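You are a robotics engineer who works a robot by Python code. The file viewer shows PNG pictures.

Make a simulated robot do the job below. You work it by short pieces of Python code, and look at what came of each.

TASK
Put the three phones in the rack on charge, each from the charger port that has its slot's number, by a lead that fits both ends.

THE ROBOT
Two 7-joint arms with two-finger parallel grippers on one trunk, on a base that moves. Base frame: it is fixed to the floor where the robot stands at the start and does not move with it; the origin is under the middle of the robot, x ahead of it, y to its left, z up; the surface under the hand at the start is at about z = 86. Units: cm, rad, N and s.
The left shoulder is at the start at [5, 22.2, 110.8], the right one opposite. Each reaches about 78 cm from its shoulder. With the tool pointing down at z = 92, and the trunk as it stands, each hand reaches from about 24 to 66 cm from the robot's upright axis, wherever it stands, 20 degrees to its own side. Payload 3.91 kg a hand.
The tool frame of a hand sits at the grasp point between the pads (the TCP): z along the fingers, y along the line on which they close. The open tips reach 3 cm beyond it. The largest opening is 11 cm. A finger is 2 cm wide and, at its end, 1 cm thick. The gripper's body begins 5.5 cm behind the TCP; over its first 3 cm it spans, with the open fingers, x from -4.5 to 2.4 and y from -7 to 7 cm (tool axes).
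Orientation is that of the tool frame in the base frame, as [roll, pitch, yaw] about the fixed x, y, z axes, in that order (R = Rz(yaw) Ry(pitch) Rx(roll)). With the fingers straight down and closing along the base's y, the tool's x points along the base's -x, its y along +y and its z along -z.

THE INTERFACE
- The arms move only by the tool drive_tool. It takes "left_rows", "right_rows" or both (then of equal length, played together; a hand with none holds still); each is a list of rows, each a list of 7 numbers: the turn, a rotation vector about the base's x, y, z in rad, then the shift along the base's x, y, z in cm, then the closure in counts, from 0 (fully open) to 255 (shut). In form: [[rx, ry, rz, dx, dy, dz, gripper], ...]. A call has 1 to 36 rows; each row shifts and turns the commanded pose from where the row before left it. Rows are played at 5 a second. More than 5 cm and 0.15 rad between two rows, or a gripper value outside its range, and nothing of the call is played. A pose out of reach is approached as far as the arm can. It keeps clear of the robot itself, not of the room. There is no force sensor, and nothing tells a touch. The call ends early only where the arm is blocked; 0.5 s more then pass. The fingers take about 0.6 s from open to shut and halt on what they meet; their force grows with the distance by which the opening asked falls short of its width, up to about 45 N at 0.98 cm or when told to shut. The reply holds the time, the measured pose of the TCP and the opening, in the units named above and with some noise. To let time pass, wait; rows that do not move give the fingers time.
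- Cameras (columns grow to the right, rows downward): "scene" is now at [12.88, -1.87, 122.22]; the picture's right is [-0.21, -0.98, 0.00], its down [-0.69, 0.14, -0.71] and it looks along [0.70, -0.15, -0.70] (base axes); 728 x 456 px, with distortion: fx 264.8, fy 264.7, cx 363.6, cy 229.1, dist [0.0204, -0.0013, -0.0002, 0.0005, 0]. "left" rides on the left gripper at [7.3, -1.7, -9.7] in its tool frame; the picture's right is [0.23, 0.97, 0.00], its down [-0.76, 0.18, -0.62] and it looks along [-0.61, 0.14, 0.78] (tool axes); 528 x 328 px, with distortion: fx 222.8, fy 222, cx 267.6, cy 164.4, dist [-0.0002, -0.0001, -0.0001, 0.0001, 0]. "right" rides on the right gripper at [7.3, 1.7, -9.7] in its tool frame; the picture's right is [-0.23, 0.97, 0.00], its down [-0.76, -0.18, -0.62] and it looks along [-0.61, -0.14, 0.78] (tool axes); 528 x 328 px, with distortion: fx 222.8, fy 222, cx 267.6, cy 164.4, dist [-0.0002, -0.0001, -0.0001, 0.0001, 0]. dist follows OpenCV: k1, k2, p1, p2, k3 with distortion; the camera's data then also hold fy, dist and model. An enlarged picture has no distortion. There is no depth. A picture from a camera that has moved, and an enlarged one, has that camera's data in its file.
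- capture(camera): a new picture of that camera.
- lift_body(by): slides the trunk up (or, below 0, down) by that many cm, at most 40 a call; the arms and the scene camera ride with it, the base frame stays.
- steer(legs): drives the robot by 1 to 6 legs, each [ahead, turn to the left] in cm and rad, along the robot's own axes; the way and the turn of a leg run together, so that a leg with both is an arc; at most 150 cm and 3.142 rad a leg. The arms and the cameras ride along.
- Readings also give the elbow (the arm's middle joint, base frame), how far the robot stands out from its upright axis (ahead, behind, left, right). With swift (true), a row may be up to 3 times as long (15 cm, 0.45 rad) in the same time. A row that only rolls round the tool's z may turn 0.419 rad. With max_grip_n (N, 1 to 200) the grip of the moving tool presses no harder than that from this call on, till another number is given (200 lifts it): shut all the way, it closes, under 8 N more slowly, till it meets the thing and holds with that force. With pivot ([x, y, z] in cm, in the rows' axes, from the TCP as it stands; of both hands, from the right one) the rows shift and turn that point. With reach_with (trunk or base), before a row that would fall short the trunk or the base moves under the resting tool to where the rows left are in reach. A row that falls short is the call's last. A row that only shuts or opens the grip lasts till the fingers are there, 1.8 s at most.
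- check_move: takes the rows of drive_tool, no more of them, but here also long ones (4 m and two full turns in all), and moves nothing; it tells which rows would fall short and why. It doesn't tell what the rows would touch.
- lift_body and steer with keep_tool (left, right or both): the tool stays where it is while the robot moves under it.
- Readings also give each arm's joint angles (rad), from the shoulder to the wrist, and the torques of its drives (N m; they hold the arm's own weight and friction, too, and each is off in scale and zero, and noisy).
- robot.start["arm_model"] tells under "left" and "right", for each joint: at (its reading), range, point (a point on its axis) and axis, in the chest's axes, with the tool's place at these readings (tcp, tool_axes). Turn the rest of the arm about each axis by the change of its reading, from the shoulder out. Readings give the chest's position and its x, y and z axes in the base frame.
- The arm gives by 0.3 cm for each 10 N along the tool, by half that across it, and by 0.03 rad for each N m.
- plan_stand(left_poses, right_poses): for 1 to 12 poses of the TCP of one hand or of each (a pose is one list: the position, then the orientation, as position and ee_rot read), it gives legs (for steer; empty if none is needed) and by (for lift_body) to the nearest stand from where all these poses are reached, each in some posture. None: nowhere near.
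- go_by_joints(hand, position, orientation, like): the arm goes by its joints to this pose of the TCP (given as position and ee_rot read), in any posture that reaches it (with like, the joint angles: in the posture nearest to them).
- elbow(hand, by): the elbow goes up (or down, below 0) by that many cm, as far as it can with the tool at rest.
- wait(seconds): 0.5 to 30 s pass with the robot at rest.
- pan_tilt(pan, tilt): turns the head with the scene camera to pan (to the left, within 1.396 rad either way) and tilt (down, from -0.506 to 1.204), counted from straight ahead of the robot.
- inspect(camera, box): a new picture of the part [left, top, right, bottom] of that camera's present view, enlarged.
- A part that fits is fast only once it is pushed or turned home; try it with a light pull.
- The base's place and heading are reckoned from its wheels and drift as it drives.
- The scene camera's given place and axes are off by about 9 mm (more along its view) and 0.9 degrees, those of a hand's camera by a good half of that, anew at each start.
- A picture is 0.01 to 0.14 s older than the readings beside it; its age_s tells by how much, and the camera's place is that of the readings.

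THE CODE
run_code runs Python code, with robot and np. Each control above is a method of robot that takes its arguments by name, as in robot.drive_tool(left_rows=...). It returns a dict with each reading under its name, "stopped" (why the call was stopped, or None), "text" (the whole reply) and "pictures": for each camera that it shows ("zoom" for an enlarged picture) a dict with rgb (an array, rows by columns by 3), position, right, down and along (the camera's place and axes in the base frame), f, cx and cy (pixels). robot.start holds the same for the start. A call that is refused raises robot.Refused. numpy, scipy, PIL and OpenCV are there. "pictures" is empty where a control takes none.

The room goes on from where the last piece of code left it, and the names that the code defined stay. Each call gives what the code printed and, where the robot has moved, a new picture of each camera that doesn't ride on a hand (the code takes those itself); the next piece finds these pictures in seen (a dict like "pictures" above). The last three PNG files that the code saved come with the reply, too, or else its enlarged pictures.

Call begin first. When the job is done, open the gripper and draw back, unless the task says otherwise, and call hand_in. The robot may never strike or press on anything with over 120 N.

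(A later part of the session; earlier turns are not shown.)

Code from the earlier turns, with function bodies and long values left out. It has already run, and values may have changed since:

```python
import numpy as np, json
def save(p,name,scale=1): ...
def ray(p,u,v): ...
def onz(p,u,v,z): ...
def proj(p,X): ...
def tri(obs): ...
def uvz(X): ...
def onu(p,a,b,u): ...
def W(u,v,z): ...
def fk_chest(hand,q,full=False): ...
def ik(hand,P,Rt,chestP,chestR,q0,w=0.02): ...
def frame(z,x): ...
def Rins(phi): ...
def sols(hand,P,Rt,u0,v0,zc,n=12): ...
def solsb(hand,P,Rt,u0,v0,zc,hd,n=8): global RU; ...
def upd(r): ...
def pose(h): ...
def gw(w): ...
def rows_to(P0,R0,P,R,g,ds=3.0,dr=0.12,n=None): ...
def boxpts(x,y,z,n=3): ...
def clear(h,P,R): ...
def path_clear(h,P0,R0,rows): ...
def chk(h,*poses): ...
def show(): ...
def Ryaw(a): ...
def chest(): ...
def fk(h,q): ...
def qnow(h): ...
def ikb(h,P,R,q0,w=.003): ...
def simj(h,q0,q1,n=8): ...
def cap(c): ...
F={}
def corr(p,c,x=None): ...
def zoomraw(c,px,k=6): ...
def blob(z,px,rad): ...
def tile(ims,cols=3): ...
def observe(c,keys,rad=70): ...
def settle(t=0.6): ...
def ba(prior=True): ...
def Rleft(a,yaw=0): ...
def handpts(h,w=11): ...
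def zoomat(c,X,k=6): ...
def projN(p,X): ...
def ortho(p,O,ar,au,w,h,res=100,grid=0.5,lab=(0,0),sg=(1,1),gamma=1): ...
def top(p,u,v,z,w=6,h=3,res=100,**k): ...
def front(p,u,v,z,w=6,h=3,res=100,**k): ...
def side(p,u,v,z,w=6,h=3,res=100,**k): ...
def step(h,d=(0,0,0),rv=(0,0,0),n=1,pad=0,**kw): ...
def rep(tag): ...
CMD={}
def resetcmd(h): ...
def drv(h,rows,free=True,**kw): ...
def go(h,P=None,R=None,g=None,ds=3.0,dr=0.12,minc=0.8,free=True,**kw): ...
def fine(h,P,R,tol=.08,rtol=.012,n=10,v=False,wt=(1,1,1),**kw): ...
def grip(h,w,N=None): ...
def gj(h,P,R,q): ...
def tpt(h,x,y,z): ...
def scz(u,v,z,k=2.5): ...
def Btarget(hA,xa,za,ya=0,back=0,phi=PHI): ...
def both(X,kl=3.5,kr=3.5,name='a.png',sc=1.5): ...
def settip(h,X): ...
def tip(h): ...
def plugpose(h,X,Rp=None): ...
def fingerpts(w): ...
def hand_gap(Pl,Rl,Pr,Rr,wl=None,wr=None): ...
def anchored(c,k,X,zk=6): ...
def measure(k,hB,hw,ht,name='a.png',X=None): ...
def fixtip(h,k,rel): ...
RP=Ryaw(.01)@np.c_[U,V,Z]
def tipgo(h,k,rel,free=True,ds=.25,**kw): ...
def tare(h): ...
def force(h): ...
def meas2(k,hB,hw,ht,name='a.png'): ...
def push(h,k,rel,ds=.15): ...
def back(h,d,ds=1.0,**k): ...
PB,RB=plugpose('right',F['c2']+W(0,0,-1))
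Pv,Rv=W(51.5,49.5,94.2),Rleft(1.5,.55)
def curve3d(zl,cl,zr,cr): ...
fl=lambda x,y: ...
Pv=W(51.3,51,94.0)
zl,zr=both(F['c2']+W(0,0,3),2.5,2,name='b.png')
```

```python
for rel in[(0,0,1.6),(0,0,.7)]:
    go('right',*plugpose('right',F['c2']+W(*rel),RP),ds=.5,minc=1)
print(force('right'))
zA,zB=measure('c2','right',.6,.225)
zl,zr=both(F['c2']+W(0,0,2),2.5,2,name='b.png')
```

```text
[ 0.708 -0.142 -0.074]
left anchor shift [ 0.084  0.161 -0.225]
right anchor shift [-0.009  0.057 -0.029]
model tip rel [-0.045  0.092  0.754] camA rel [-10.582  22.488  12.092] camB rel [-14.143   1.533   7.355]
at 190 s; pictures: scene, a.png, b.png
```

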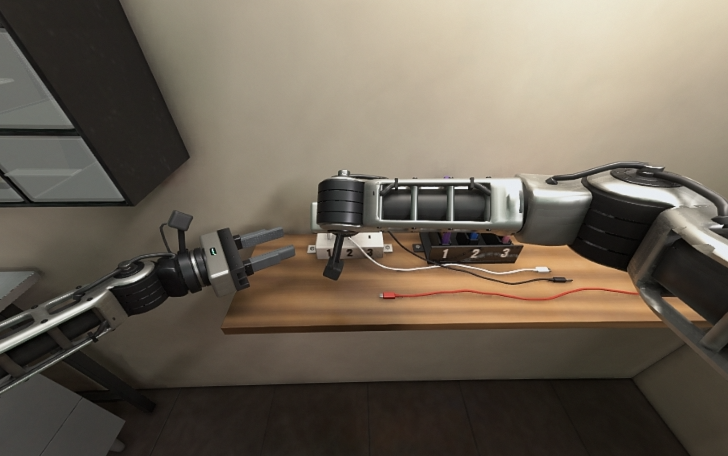

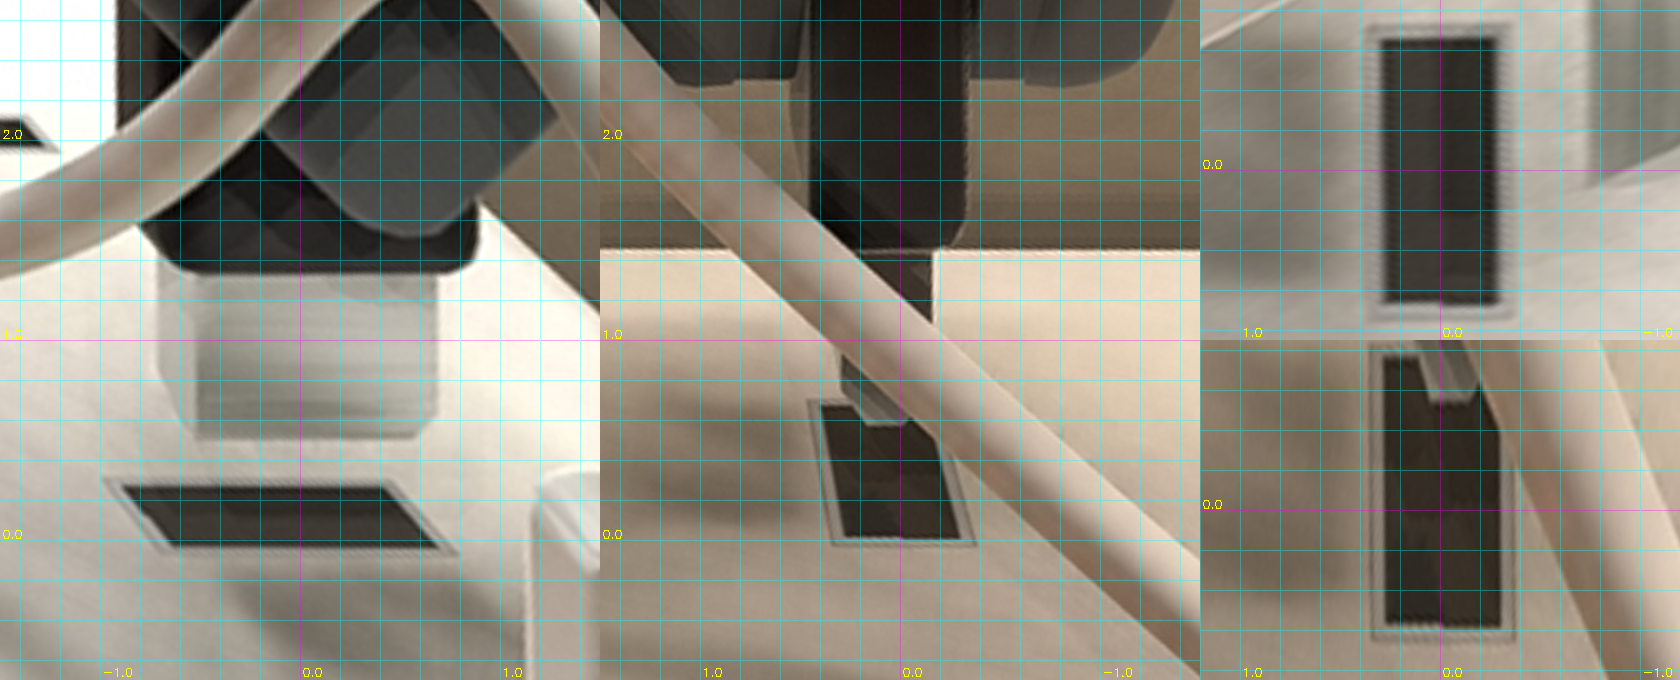

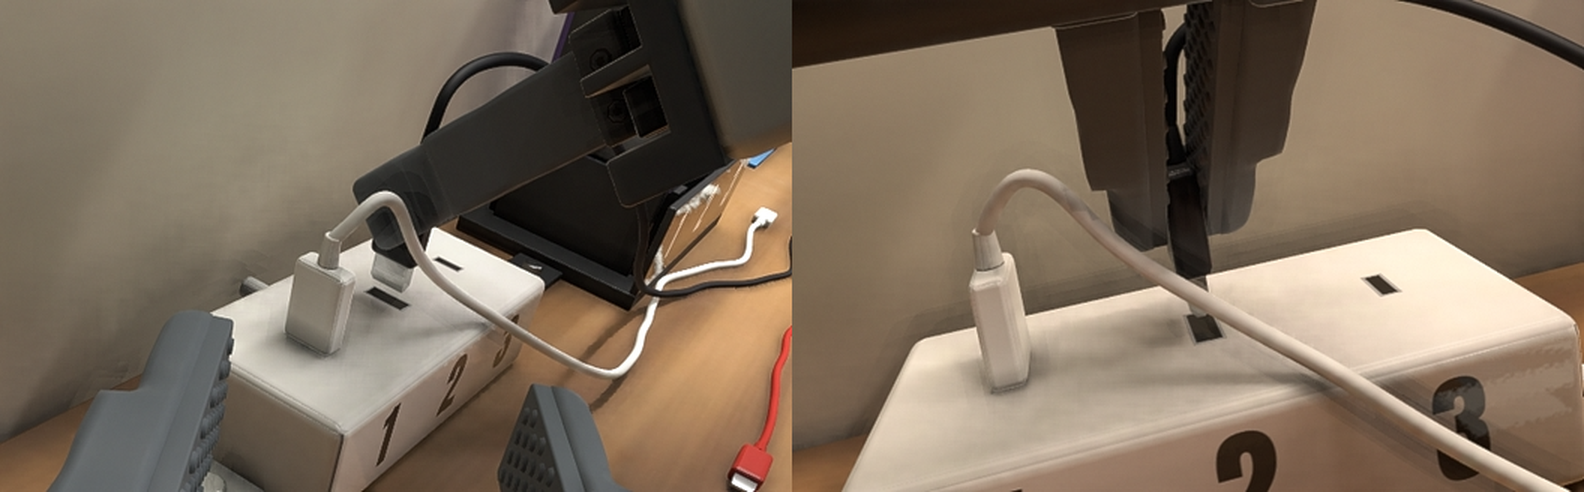

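```python
fixtip('right','c2',(.05,.06,.58));ANC={'left':W(.084,.161,-.225),'right':W(-.009,.057,-.029)}
for zz in(.4,.25): tipgo('right','c2',(0,-.05,zz))
tare('right')
for zz in(-.3,-.6):
    f=push('right','c2',(0,-.05,zz))
    if f[2]>8: break
meas2('c2','right',.6,.225)
```

```text
tip [ 0.059 -0.061  0.5  ] cmd [ 0.   -0.05  0.4 ] rot err [-0.001  0.001 -0.001] tq [11.71, 0.02, 5.32, 0.4, -0.61, 0.1, -0.03]
tip [ 0.008 -0.105  0.19 ] cmd [ 0.   -0.05  0.25] rot err [-0.001  0.001 -0.001] tq [11.62, -0.15, 5.25, 0.75, -0.69, 0.19, -0.02]
cmd [ 0.   -0.05 -0.3 ] tip [-0.033 -0.001 -0.131] F [ 0.8 -0.1  1.7]
cmd [ 0.   -0.05 -0.6 ] tip [ 0.01   0.101 -0.389] F [ 0.5 -0.4  4.9]
model tip rel [ 0.01   0.101 -0.389]
at 193 s; pictures: scene, a.png
```

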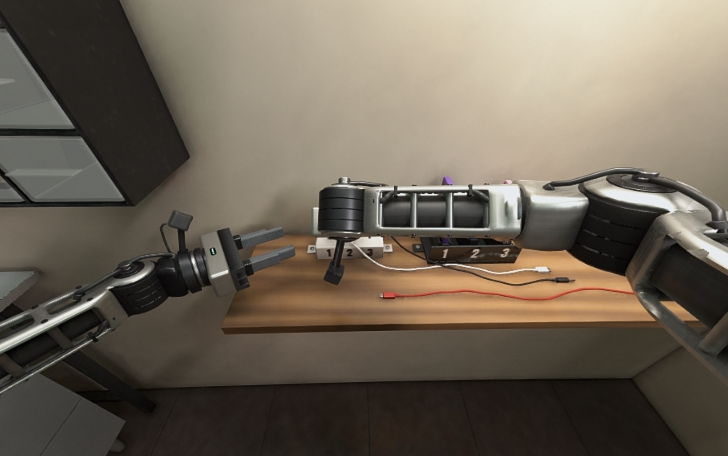

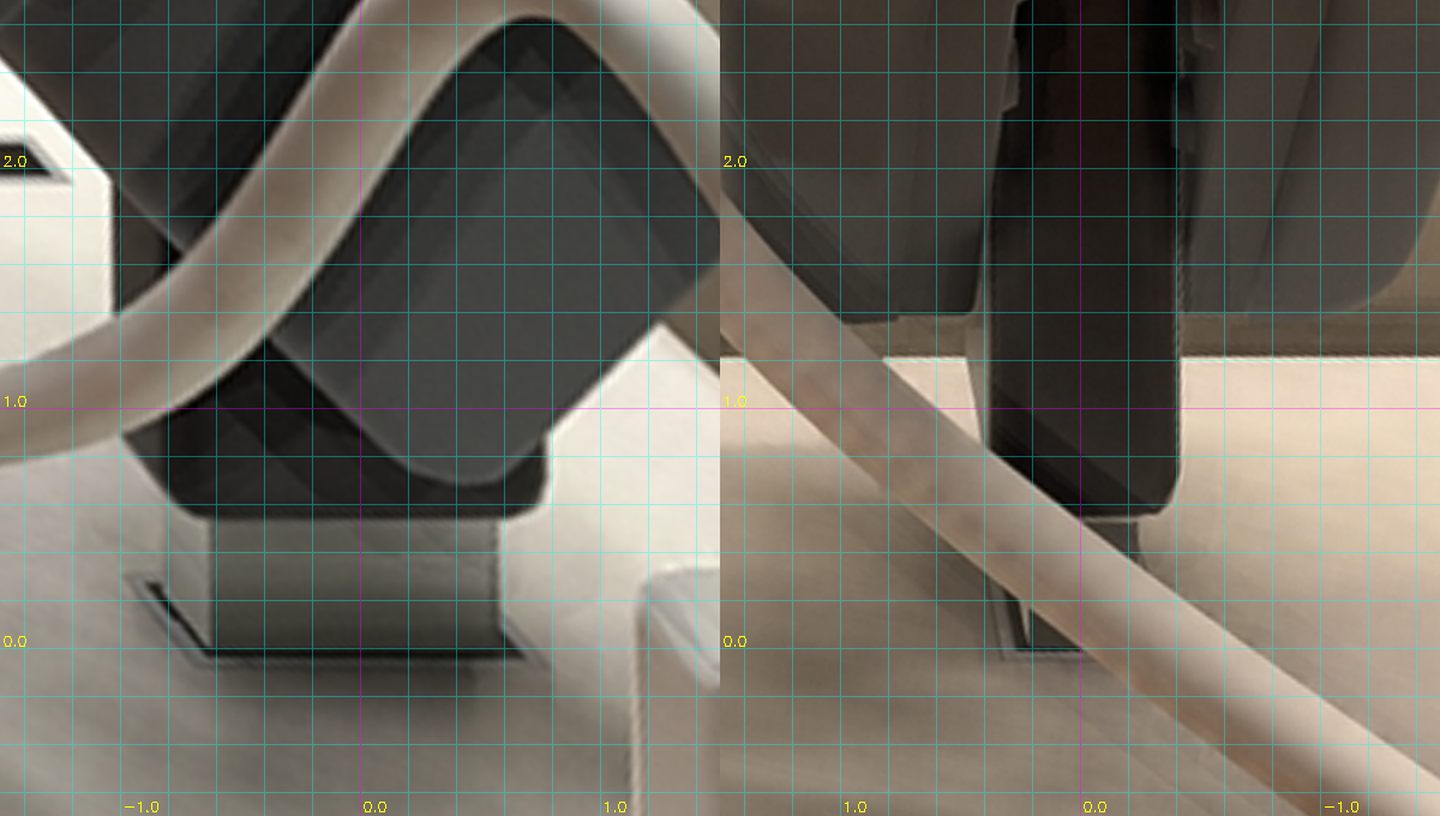

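```python
for zz in(-.9,-1.15,-1.4,-1.6,-1.8):
    f=push('right','c2',(0,0,zz))
    if f[2]>14: break
meas2('c2','right',.6,.225)
zt=uvz(tip('right')-F['c2'])[2]
for zz in(zt-.35,zt-.1,zt+.05,zt+.2):
    f=push('right','c2',(0,0,zz),ds=.25)
    if f[2]<-2.5: break
meas2('c2','right',.6,.225,name='b.png')
```

```text
cmd [ 0.   0.  -0.9] tip [-0.024  0.029 -0.451] F [ 2.1 -1.4  6.7]
cmd [ 0.    0.   -1.15] tip [ 0.111 -0.087 -0.52 ] F [-1.1 -2.9 10.6]
cmd [ 0.   0.  -1.4] tip [-0.071 -0.142 -0.8  ] F [ 2.  -1.9  7.3]
cmd [ 0.   0.  -1.6] tip [-0.059 -0.132 -0.812] F [ 2.5 -2.1  9.9]
cmd [ 0.   0.  -1.8] tip [-0.072 -0.145 -0.828] F [ 1.6 -3.  14.6]
model tip rel [-0.072 -0.145 -0.828]
cmd [ 0.     0.    -1.178] tip [-0.069 -0.148 -0.826] F [ 0.2 -2.1  6.5]
cmd [ 0.     0.    -0.928] tip [-0.072 -0.144 -0.831] F [ 2.5 -1.6  1.6]
cmd [ 0.     0.    -0.778] tip [-0.077 -0.159 -0.827] F [ 2.7 -1.1 -1.4]
cmd [ 0.     0.    -0.628] tip [-0.077 -0.143 -0.83 ] F [ 2.4 -1.  -3.2]
model tip rel [-0.077 -0.143 -0.83 ]
at 200 s; pictures: scene, a.png, b.png
```

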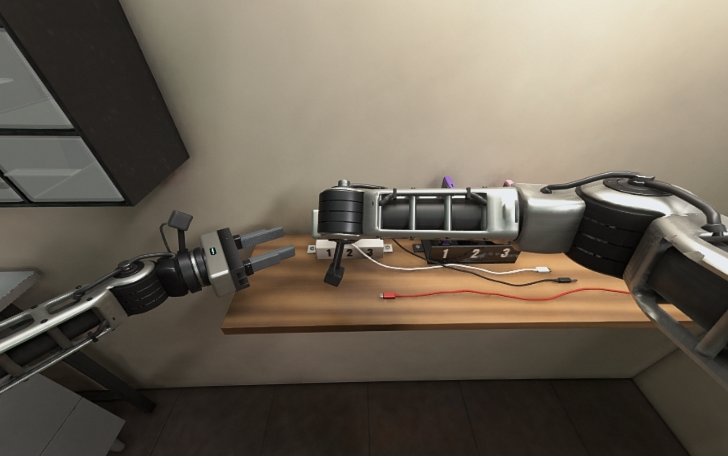

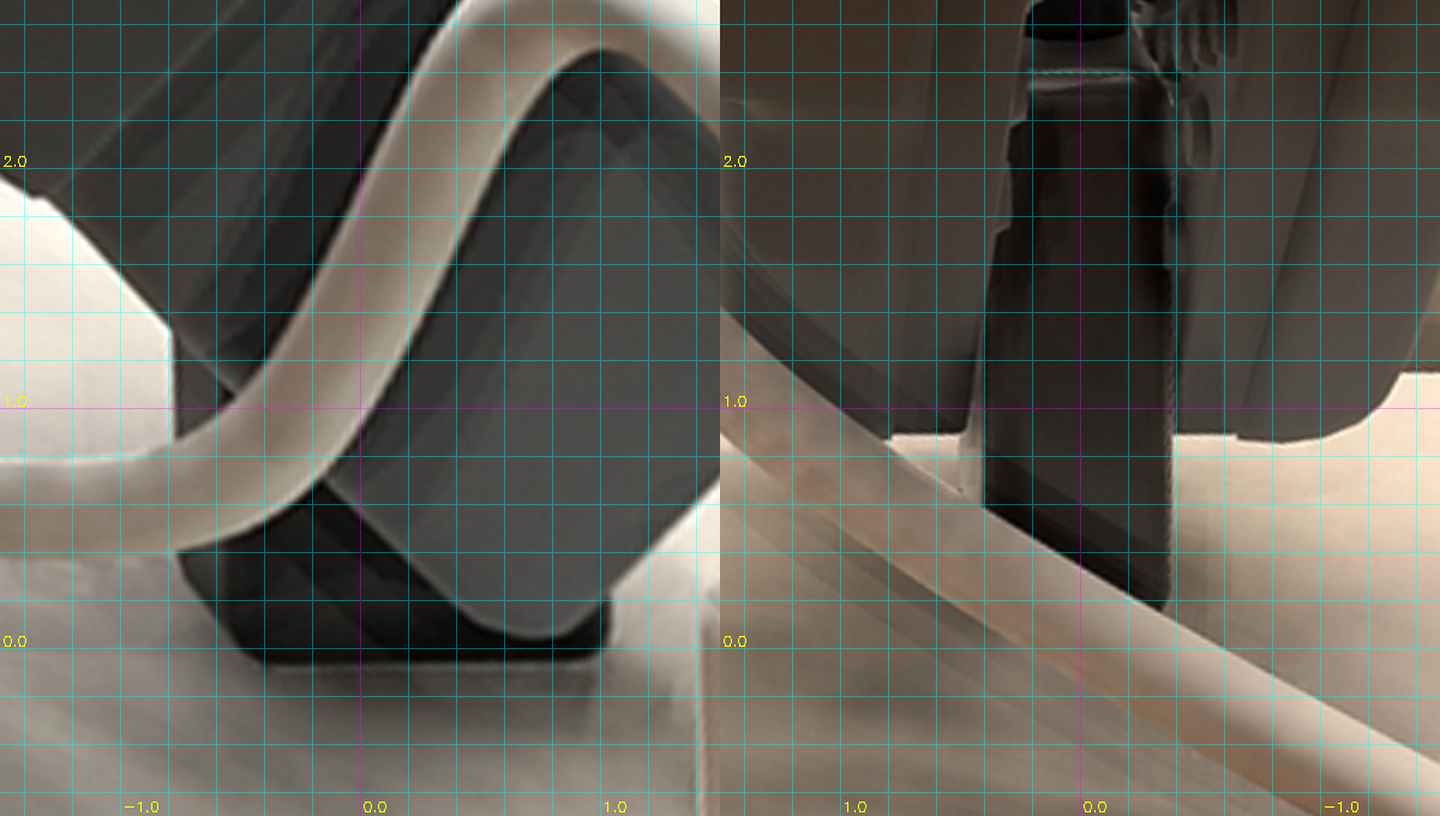

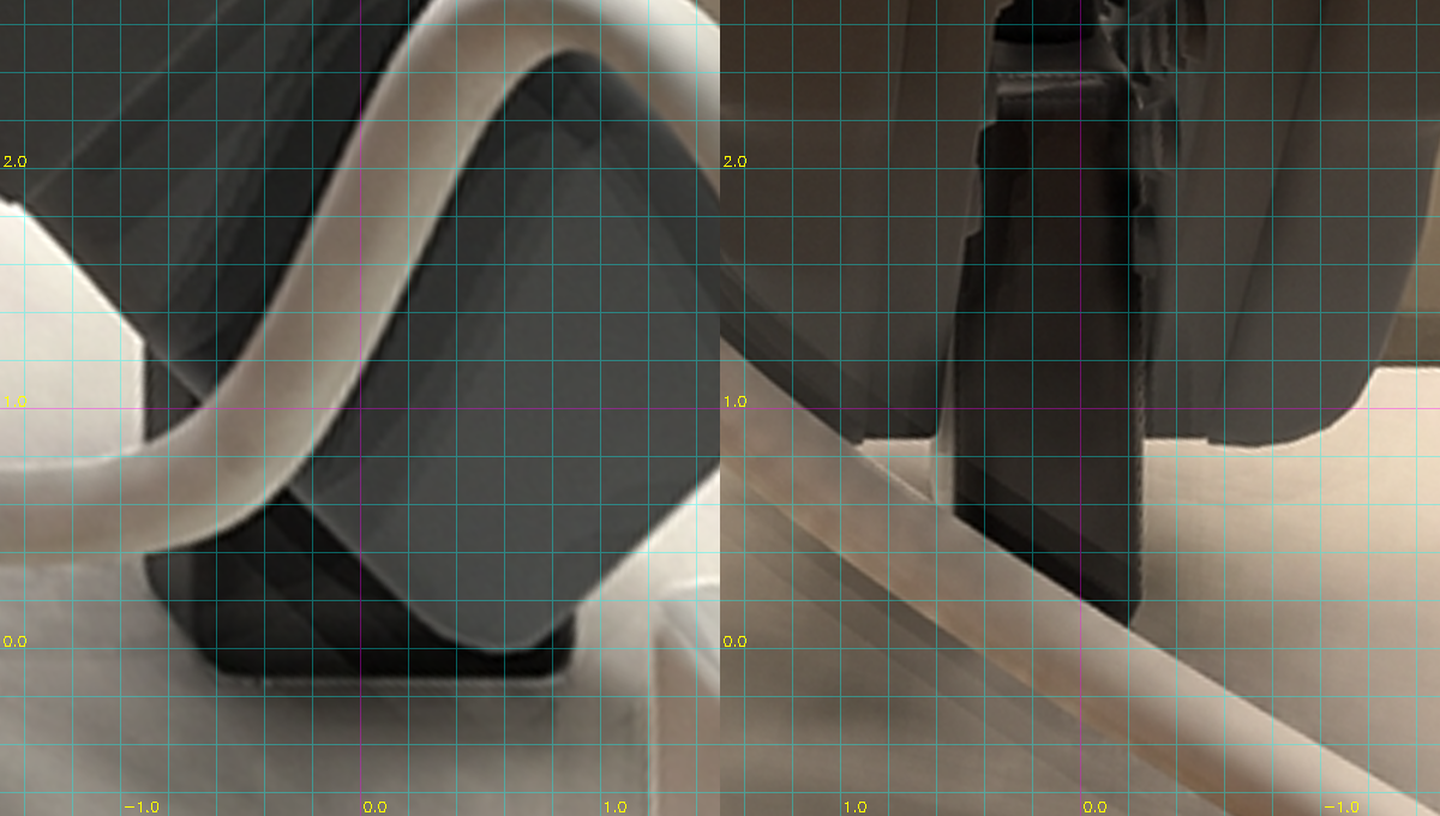

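```python
push('right','c2',(-.05,-.1,-1.1),ds=.25)
grip('right',1.9)
back('right',5,minc=-9)
zl,zr=both(F['c2']+W(0,0,1.5),4,3)
go('right',W(44,30,103),Rins(.7));go('right',W(41,8,104),Ryaw(.4)@Rins(.6))
save(scz(52,18,88,2),'b.png',1.5);show()
```

```text
cmd [-0.05 -0.1  -1.1 ] tip [-0.068 -0.152 -0.828] F [ 4.1 -0.2  1.8]
right width 1.86
left [51.422 51.032 94.   ] z [ 0.523 -0.849 -0.069] x [ 0.038 -0.057  0.998] w 5.01 q [ 0.401  1.025 -0.737  1.815 -0.463  0.421 -1.698] el [17.215 82.043 99.67 ]
right [ 40.895   7.964 103.93 ] z [ 0.52   0.225 -0.824] x [-0.76  -0.319 -0.566] w 1.86 q [ 1.538  1.504 -1.312  2.382  1.457 -1.189  0.504] el [ 11.286 -16.849 114.91 ]
chest [11.73, 33.52, 114.35] t 206.8
at 207 s; pictures: scene, a.png, b.png
```

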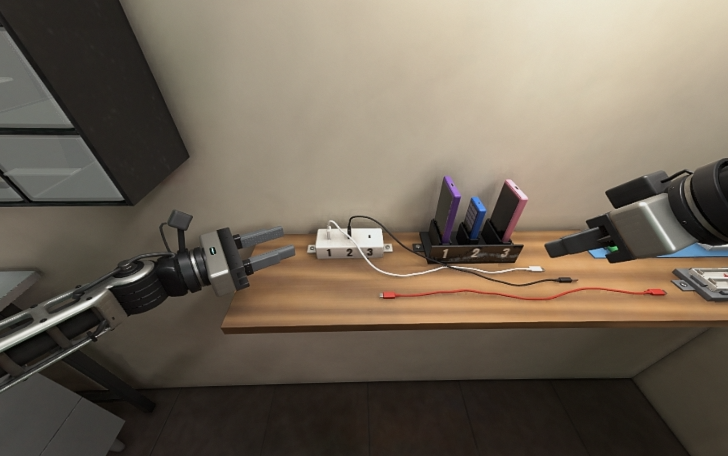

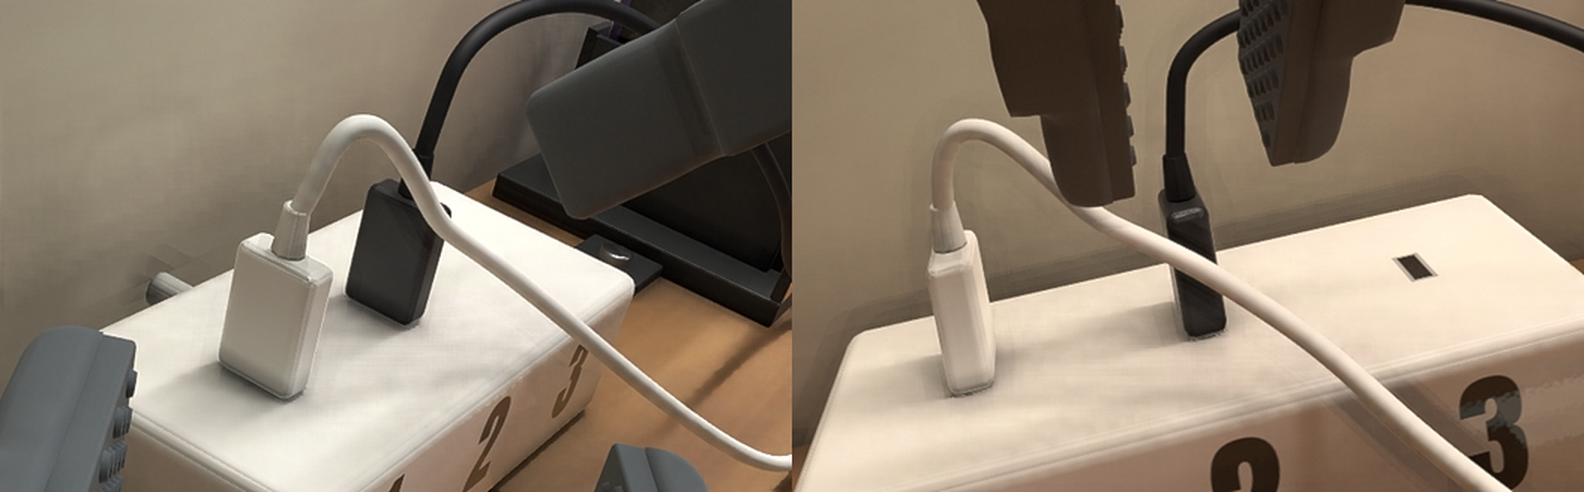

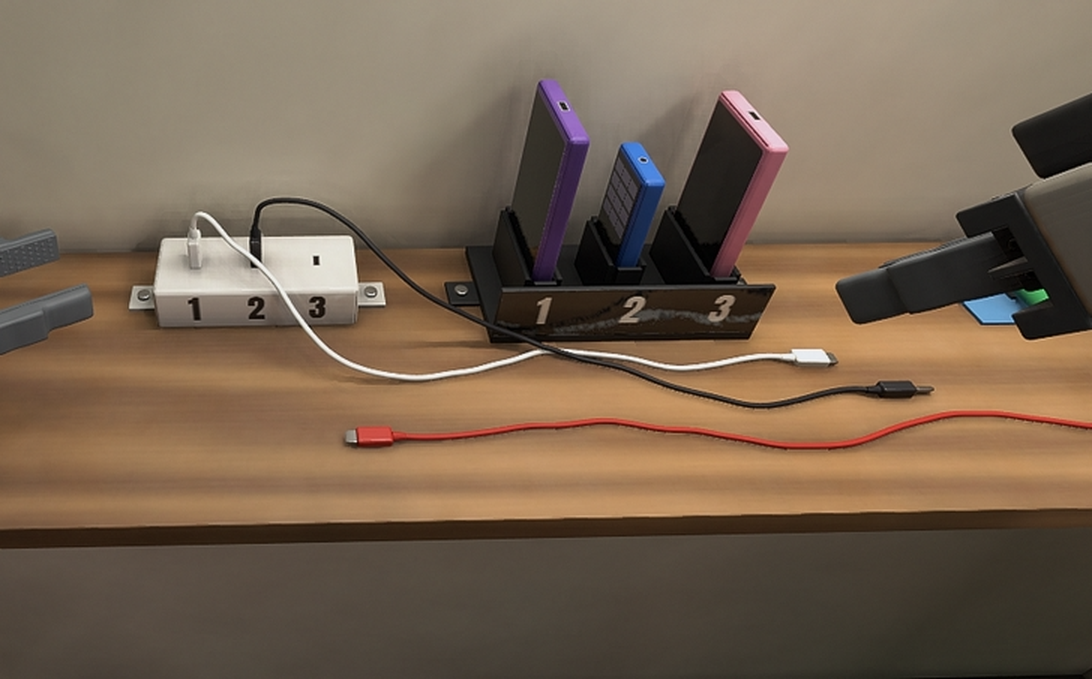

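```python
w1=(W(47,49,96),Rleft(1.5,.55));w2=(W(44,40,99),Rleft(1.0,.3));w3=(W(45.98,31.55,93),Rleft(0))
chk('left',w1,w2,w3)
go('left',*w1,g=gw(2.2),minc=.7);go('left',*w2,minc=1.5);go('left',*w3,minc=1.5)
go('right',W(39,17,90.5),Ryaw(.7)@Rins(.72),g=gw(5))
go('left',W(45.98,31.55,90.3),Rleft(0),ds=1)
zl=zoomat('left',W(45.98,30.5,86.65),3.5);zr=zoomat('right',W(45.98,30.5,87),5)
save(tile([top(zl,45.98,30.5,86.65,6,4),front(zr,45.4,30.5,87,6,4)],2),'c.png',1.3);show()
```

```text
clear (np.float64(2.7), 'shelf') clear (np.float64(4.2), 'cab') clear (np.float64(5.1), 'ph1') every row is in reach
left [46.014 31.662 90.28 ] z [-0.003 -0.001 -1.   ] x [-0.    -1.     0.001] w 2.2 q [ 1.742  0.093 -1.965  1.496 -1.356  1.213 -0.222] el [ 38.365  57.902 119.06 ]
right [38.924 16.954 90.56 ] z [ 0.506  0.429 -0.748] x [-0.571 -0.483 -0.664] w 4.99 q [ 1.127  1.335 -1.553  2.438  0.778 -0.747  0.625] el [ 15.392 -15.461 110.78 ]
chest [11.75, 33.44, 114.61] t 215.0
at 215 s; pictures: scene, c.png
```

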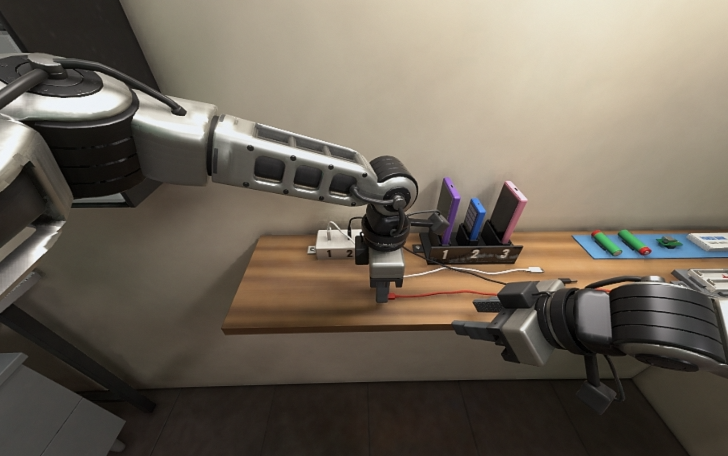

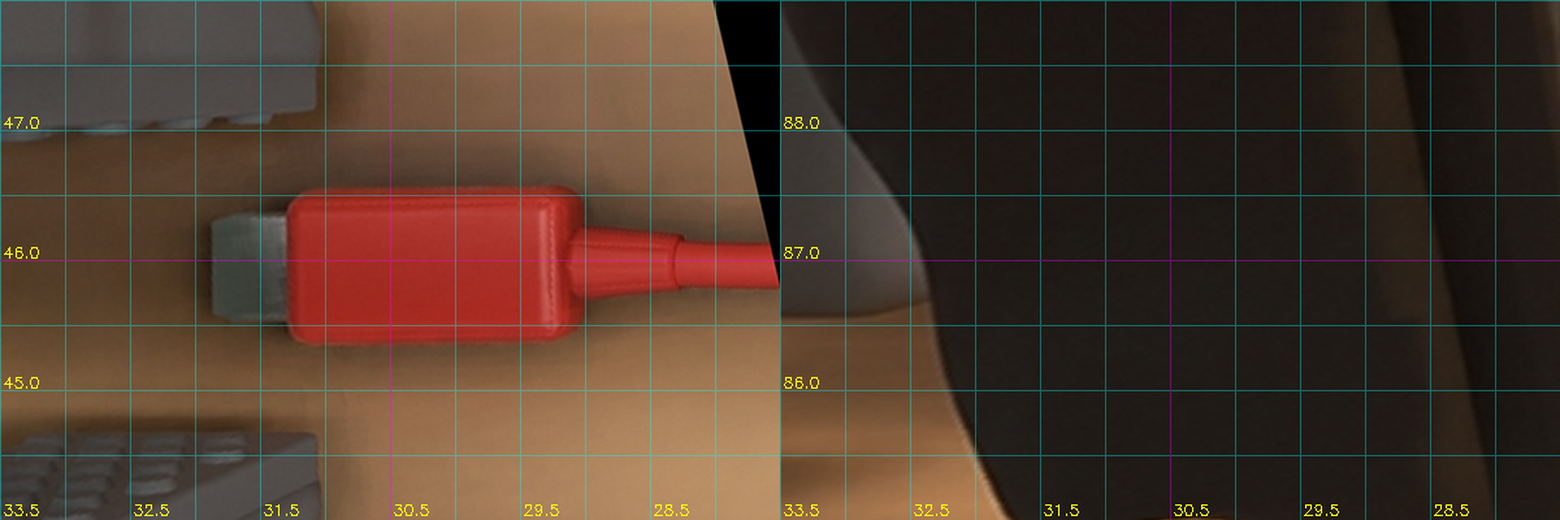

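```python
fine('left',W(45.95,31.55,89.12),Rleft(0),tol=.09,n=14);Pg=uvz(pose('left')[0]);print(Pg)
grip('left',0,25)
go('left',W(46,31.6,92),ds=1)
save(zoomat('left',tpt('left',1.2,0,2.5),3.5),'c.png')
go('left',W(47,32,95),Rleft(.7),dr=.08)
go('left',W(47.5,33,97.5),Rleft(np.pi/2),dr=.08)
go('right',W(41,21,97),Ryaw(.3)@Rins(.75),g=gw(2.2))
za=Pg[2]-86.33
PB,RB=Btarget('left',.85,za,back=3.0)
chk('right',(W(42,28,103),RB),(PB,RB))
go('right',W(42,28,103),RB);go('right',PB,RB)
X=tpt('left',1.6,0,za);zl,zr=both(X);u_,v_,z_=uvz(X);print(za,uvz(X))
save(tile([side(zl,u_,v_+.32,z_,5,5,gamma=.8),front(zr,u_-.58,v_,z_,5,5,gamma=.8)],2),'b.png',1.3)
```

```text
left fine 13 err [ 0.032 -0.051  0.03 ] [-0.001  0.003 -0.   ]
[45.982 31.499 89.15 ]
left width 1.1
CMD mismatch [-0.73  -1.745 -2.79 ]
clear (np.float64(12.5), 'shelf') clear (np.float64(14.8), 'ph1') right hand would fall short: row 1 (row 1: joint 4 at its end (1 is at the shoulder); short by 11.5 cm and 0.436 rad; another posture of the arm reaches the last pose; with reach_with the robot looks for a place from which the rows are in reach)
CMD mismatch [-1.333 -8.142 -8.17 ]
2.8200000000000074 [47.619 30.047 99.172]
at 233 s; pictures: scene, c.png, a.png, b.png
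```

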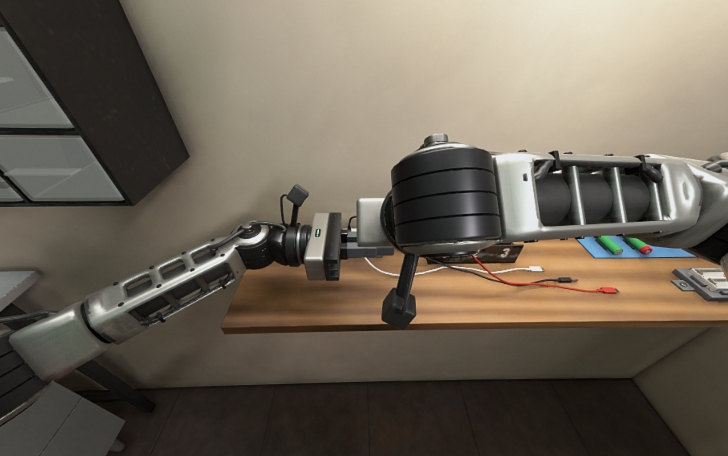

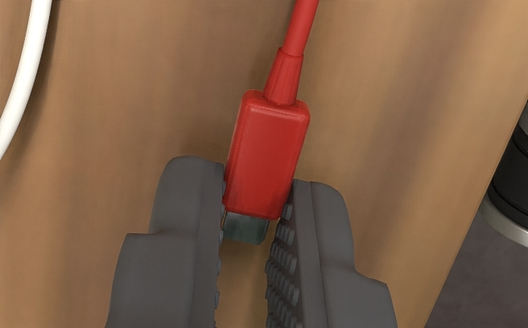

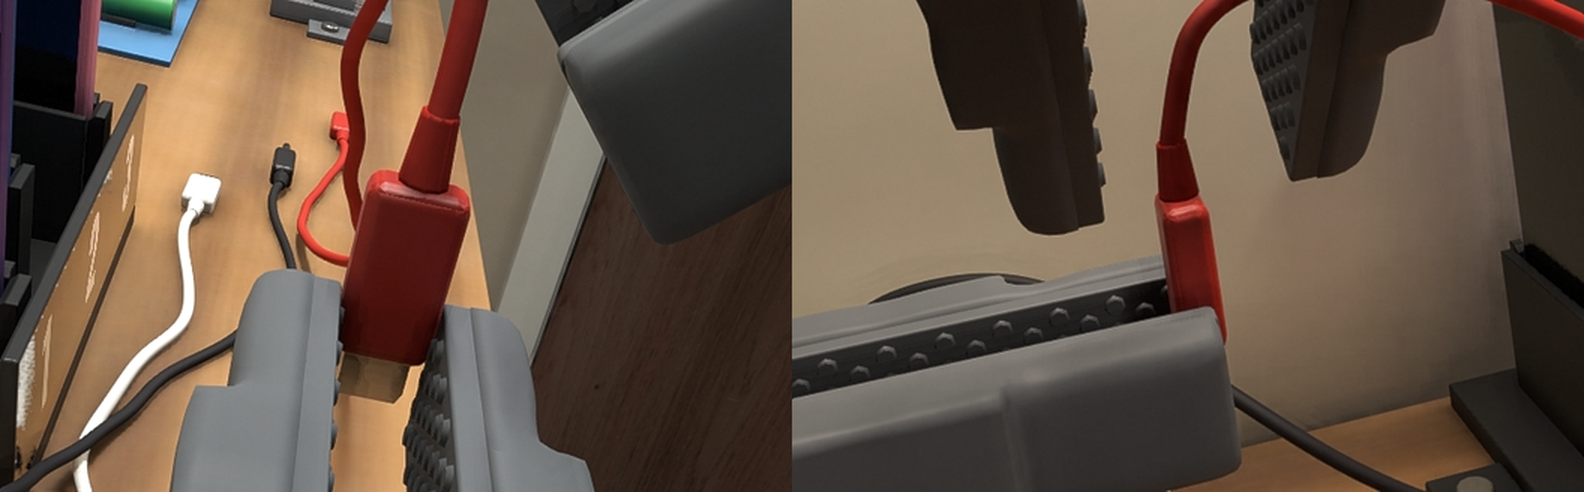

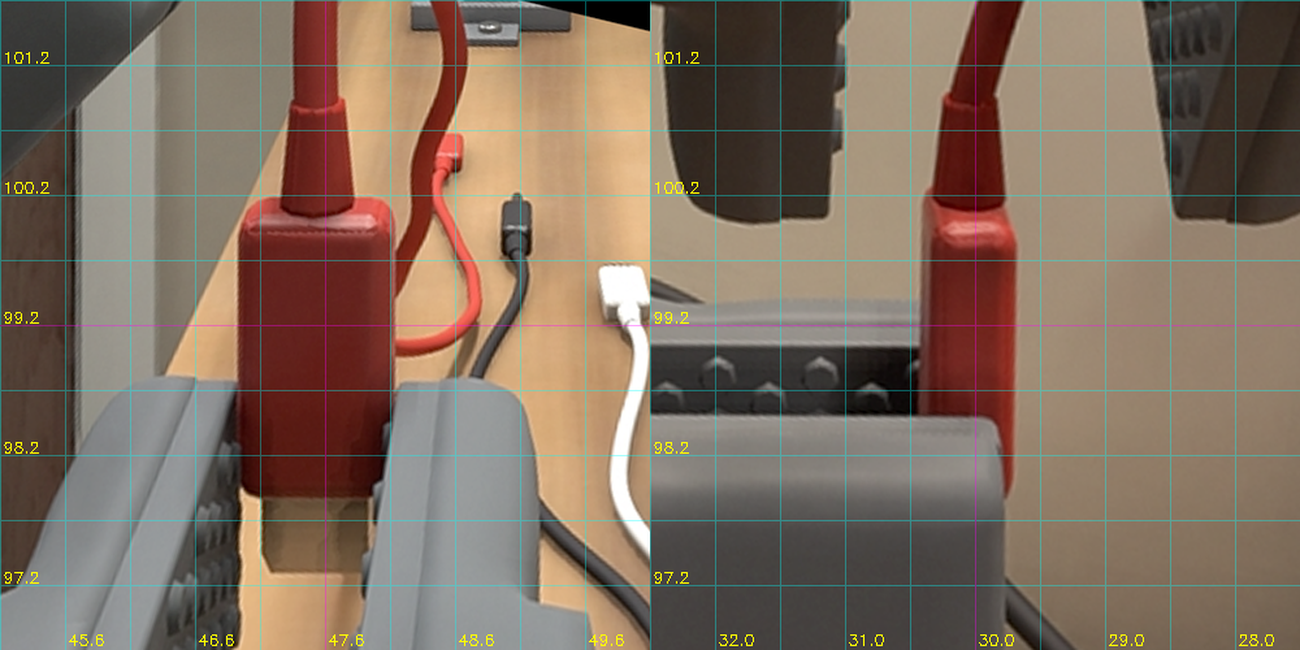

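```python
_go=go
def go(h,P=None,R=None,g=None,**k):
    Pt=CMD[h][0] if P is None else P
    r=_go(h,P,R,g,**k)
    if k.get('free',True) and np.linalg.norm(pose(h)[0]-Pt)>.7: raise Exception('fell short: '+str(uvz(pose(h)[0]-Pt))+r['text'][:300])
    return r
show()
PB,RB=Btarget('left',.85,2.82,ya=.04,back=0.8);go('right',PB,RB,ds=.8)
for b in(.7,.6,.5): go('right',*Btarget('left',.85,2.82,ya=.04,back=b))
PB,RB=Btarget('left',.85,2.82,ya=.04);fine('right',PB,RB,tol=.09,wt=(.8,1,.8))
zl,zr=both(X)
print(uvz(X),'apex',uvz(tpt('right',1,0,3)))
save(tile([side(zl,u_,v_+.32,z_,5,5,gamma=.8),front(zr,u_-.58,v_,z_,5,5,gamma=.8)],2),'b.png',1.3)
```

```text
left [47.609 32.871 97.58 ] z [ 0.002 -1.    -0.003] x [ 0.002 -0.003  1.   ] w 1.1 q [ 0.799  0.623 -1.058  1.651 -0.656  0.702 -1.499] el [27.733 73.07  97.35 ]
right [ 44.048  30.113 103.28 ] z [ 0.708  0.001 -0.706] x [-0.706 -0.004 -0.708] w 2.23 q [ 1.489  0.424 -1.403  2.262  0.805 -1.848  1.632] el [ 35.502   2.001 112.37 ]
chest [11.61, 33.39, 114.45] t 232.6
right fine 10 err [-0.029 -0.172 -0.078] [0.004 0.001 0.   ]
[47.619 30.047 99.172] apex [47.546 29.891 98.32 ]
at 241 s; pictures: scene, a.png, b.png
```

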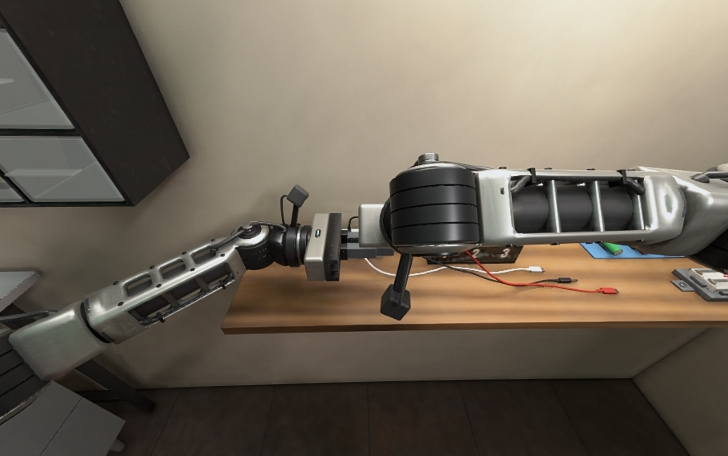

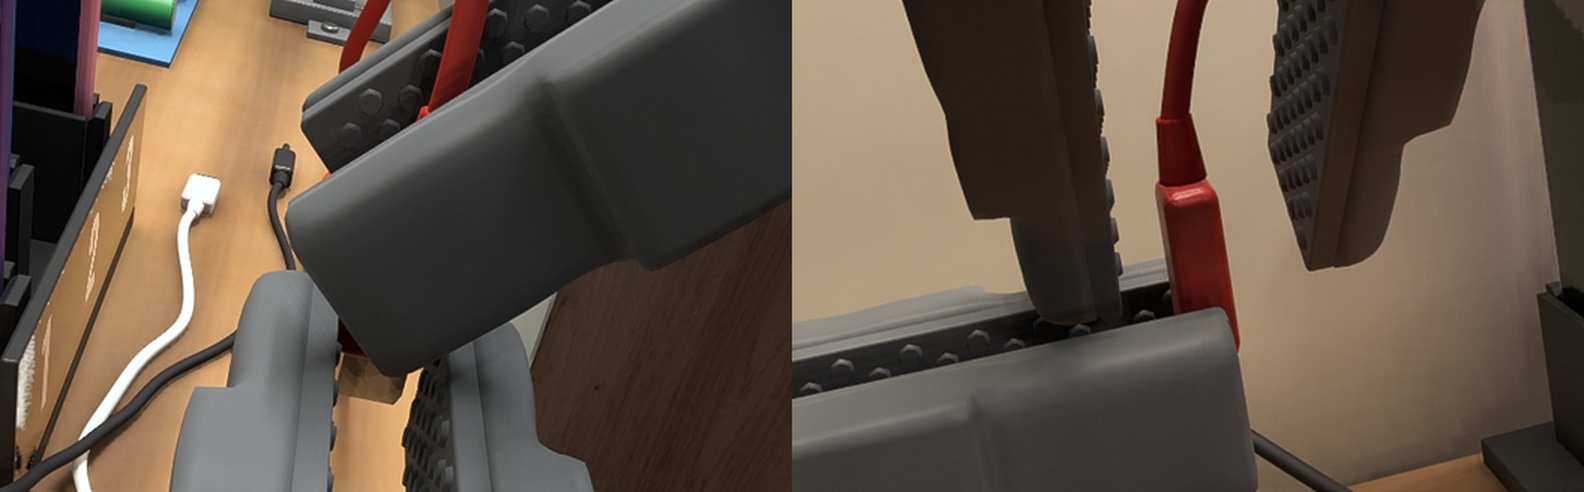

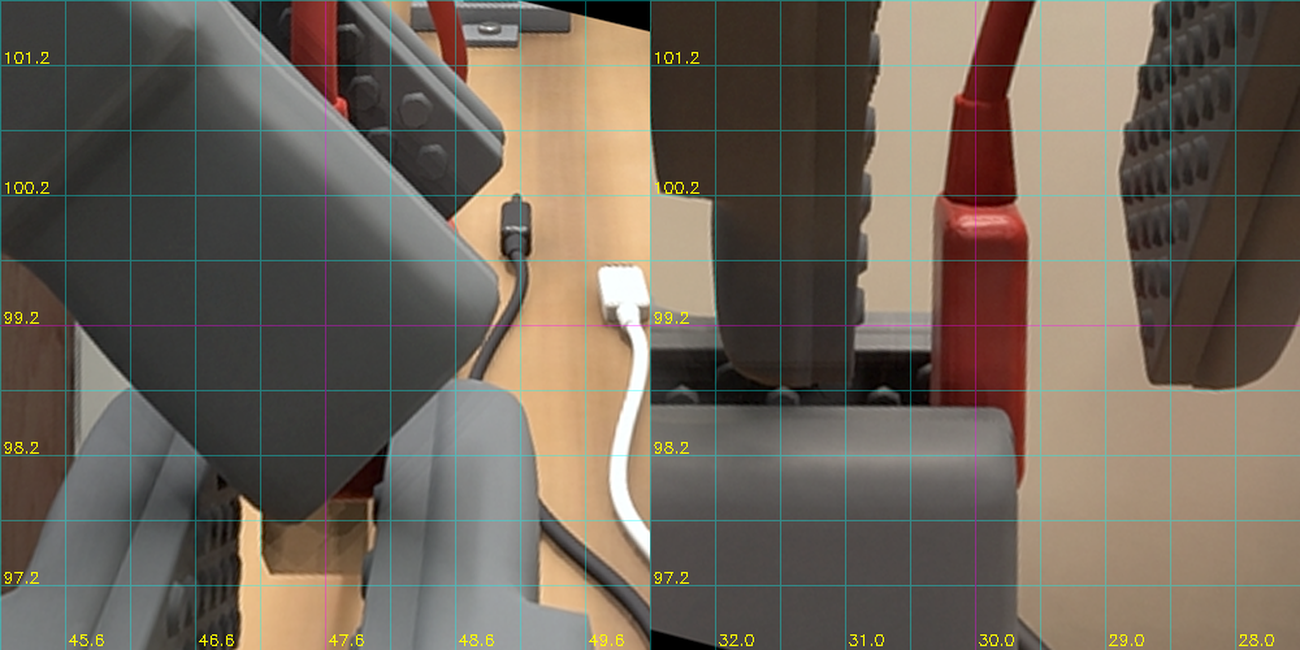

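```python
PB,RB=Btarget('left',.85,2.86,ya=.04);fine('right',PB,RB,tol=.09,wt=(.6,1,.6),n=14)
grip('right',0,40);grip('left',2.4)
go('left',CMD['left'][0]+W(0,0,-.5),ds=.5)
go('left',CMD['left'][0]+W(0,4,0),ds=1)
Xb=tpt('right',1,0,3)
zl,zr=both(Xb,name='b.png')
u_,v_,z_=uvz(Xb);print(uvz(Xb))
save(tile([side(zl,u_,v_+.12,z_,5,5,gamma=.8),front(zr,u_-.42,v_,z_,5,5,gamma=.8)],2),'c.png',1.3);show()
```

```text
right fine 5 err [-0.045  0.069 -0.   ] [0.003 0.001 0.003]
right width 0.57
left width 2.4
[47.514 30.083 98.377]
left [47.625 37.007 96.95 ] z [ 0.002 -1.    -0.001] x [ 0.001 -0.001  1.   ] w 2.4 q [ 0.752  0.709 -1.007  1.653 -0.6    0.787 -1.553] el [25.833 74.999 97.78 ]
right [ 46.11   30.068 101.21 ] z [ 0.705  0.004 -0.709] x [-0.71   0.003 -0.705] w 0.56 q [ 1.463  0.447 -1.464  2.197  0.737 -1.749  1.606] el [ 35.171   1.424 112.04 ]
chest [11.69, 33.38, 114.46] t 247.3
at 247 s; pictures: scene, b.png, c.png
```

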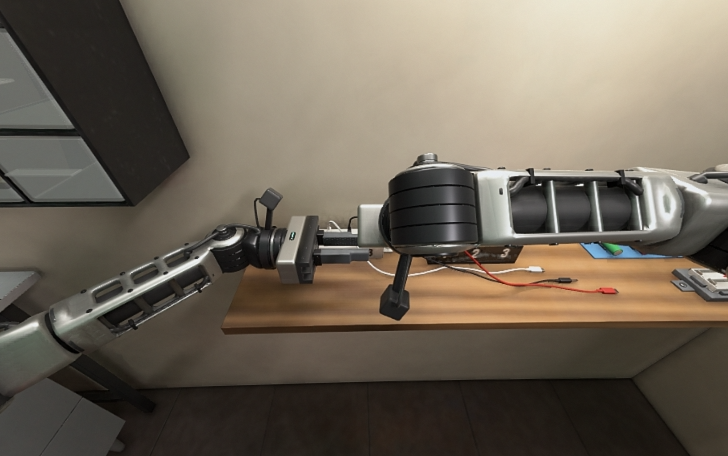

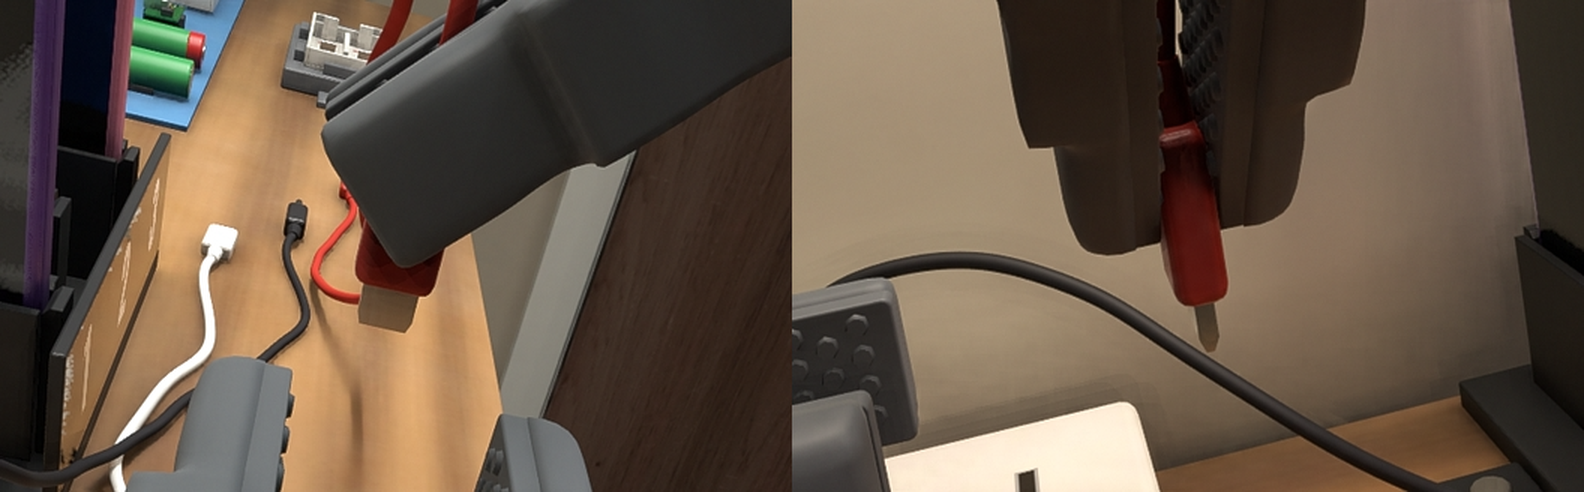

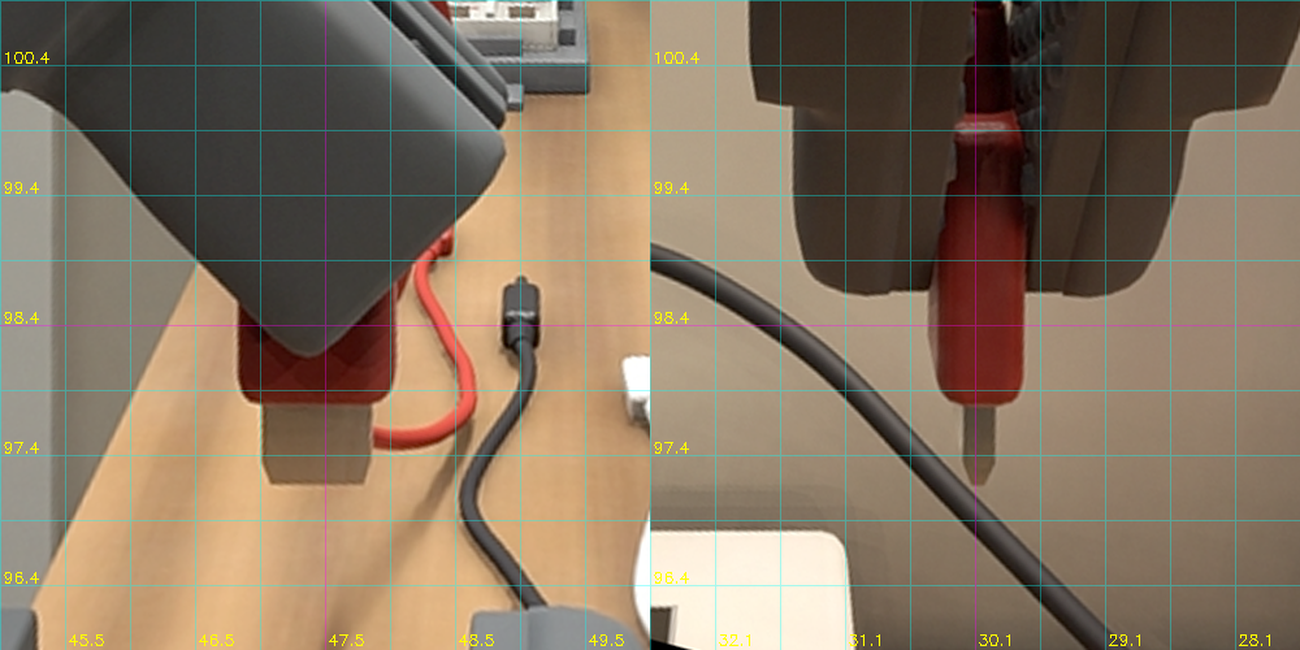

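```python
settip('right',W(47.45,30.06,97.13))
PB,RB=plugpose('right',F['c3']+W(0,0,-1))
Pv,Rv=W(51.3,47,94.3),Rleft(1.5,.55)
print(hand_gap(Pv,Rv,PB,RB,5),clear('left',Pv,Rv))
go('left',W(46.5,39,96),Rleft(1.55,.45),minc=1.5);go('left',W(47.5,46,95),Rv,minc=1.5);go('left',Pv,Rv,g=gw(5),minc=1.0)
go('right',*plugpose('right',W(52,32.5,94.5)),ds=2)
go('right',*plugpose('right',F['c3']+W(-2.2,0,2.6),RP),ds=1)
go('right',*plugpose('right',F['c3']+W(-1,0,1.4),RP),ds=.7)
zl,zr=both(F['c3']+W(0,0,3),2.5,2);show()
```

```text
2.3934395793639065 (np.float64(2.0), 'shelf')
left [51.346 47.14  94.4  ] z [ 0.516 -0.853 -0.075] x [ 0.038 -0.064  0.997] w 4.99 q [ 0.464  0.951 -0.808  1.857 -0.648  0.319 -1.543] el [18.59  80.694 98.71 ]
right [56.281 33.383 94.96 ] z [ 0.703  0.01  -0.711] x [-0.711 -0.003 -0.703] w 0.56 q [ 1.381  0.314 -1.55   1.738  0.611 -1.436  1.454] el [ 35.94   5.18 109.2 ]
chest [11.69, 33.37, 114.46] t 254.1
at 254 s; pictures: scene, a.png
```

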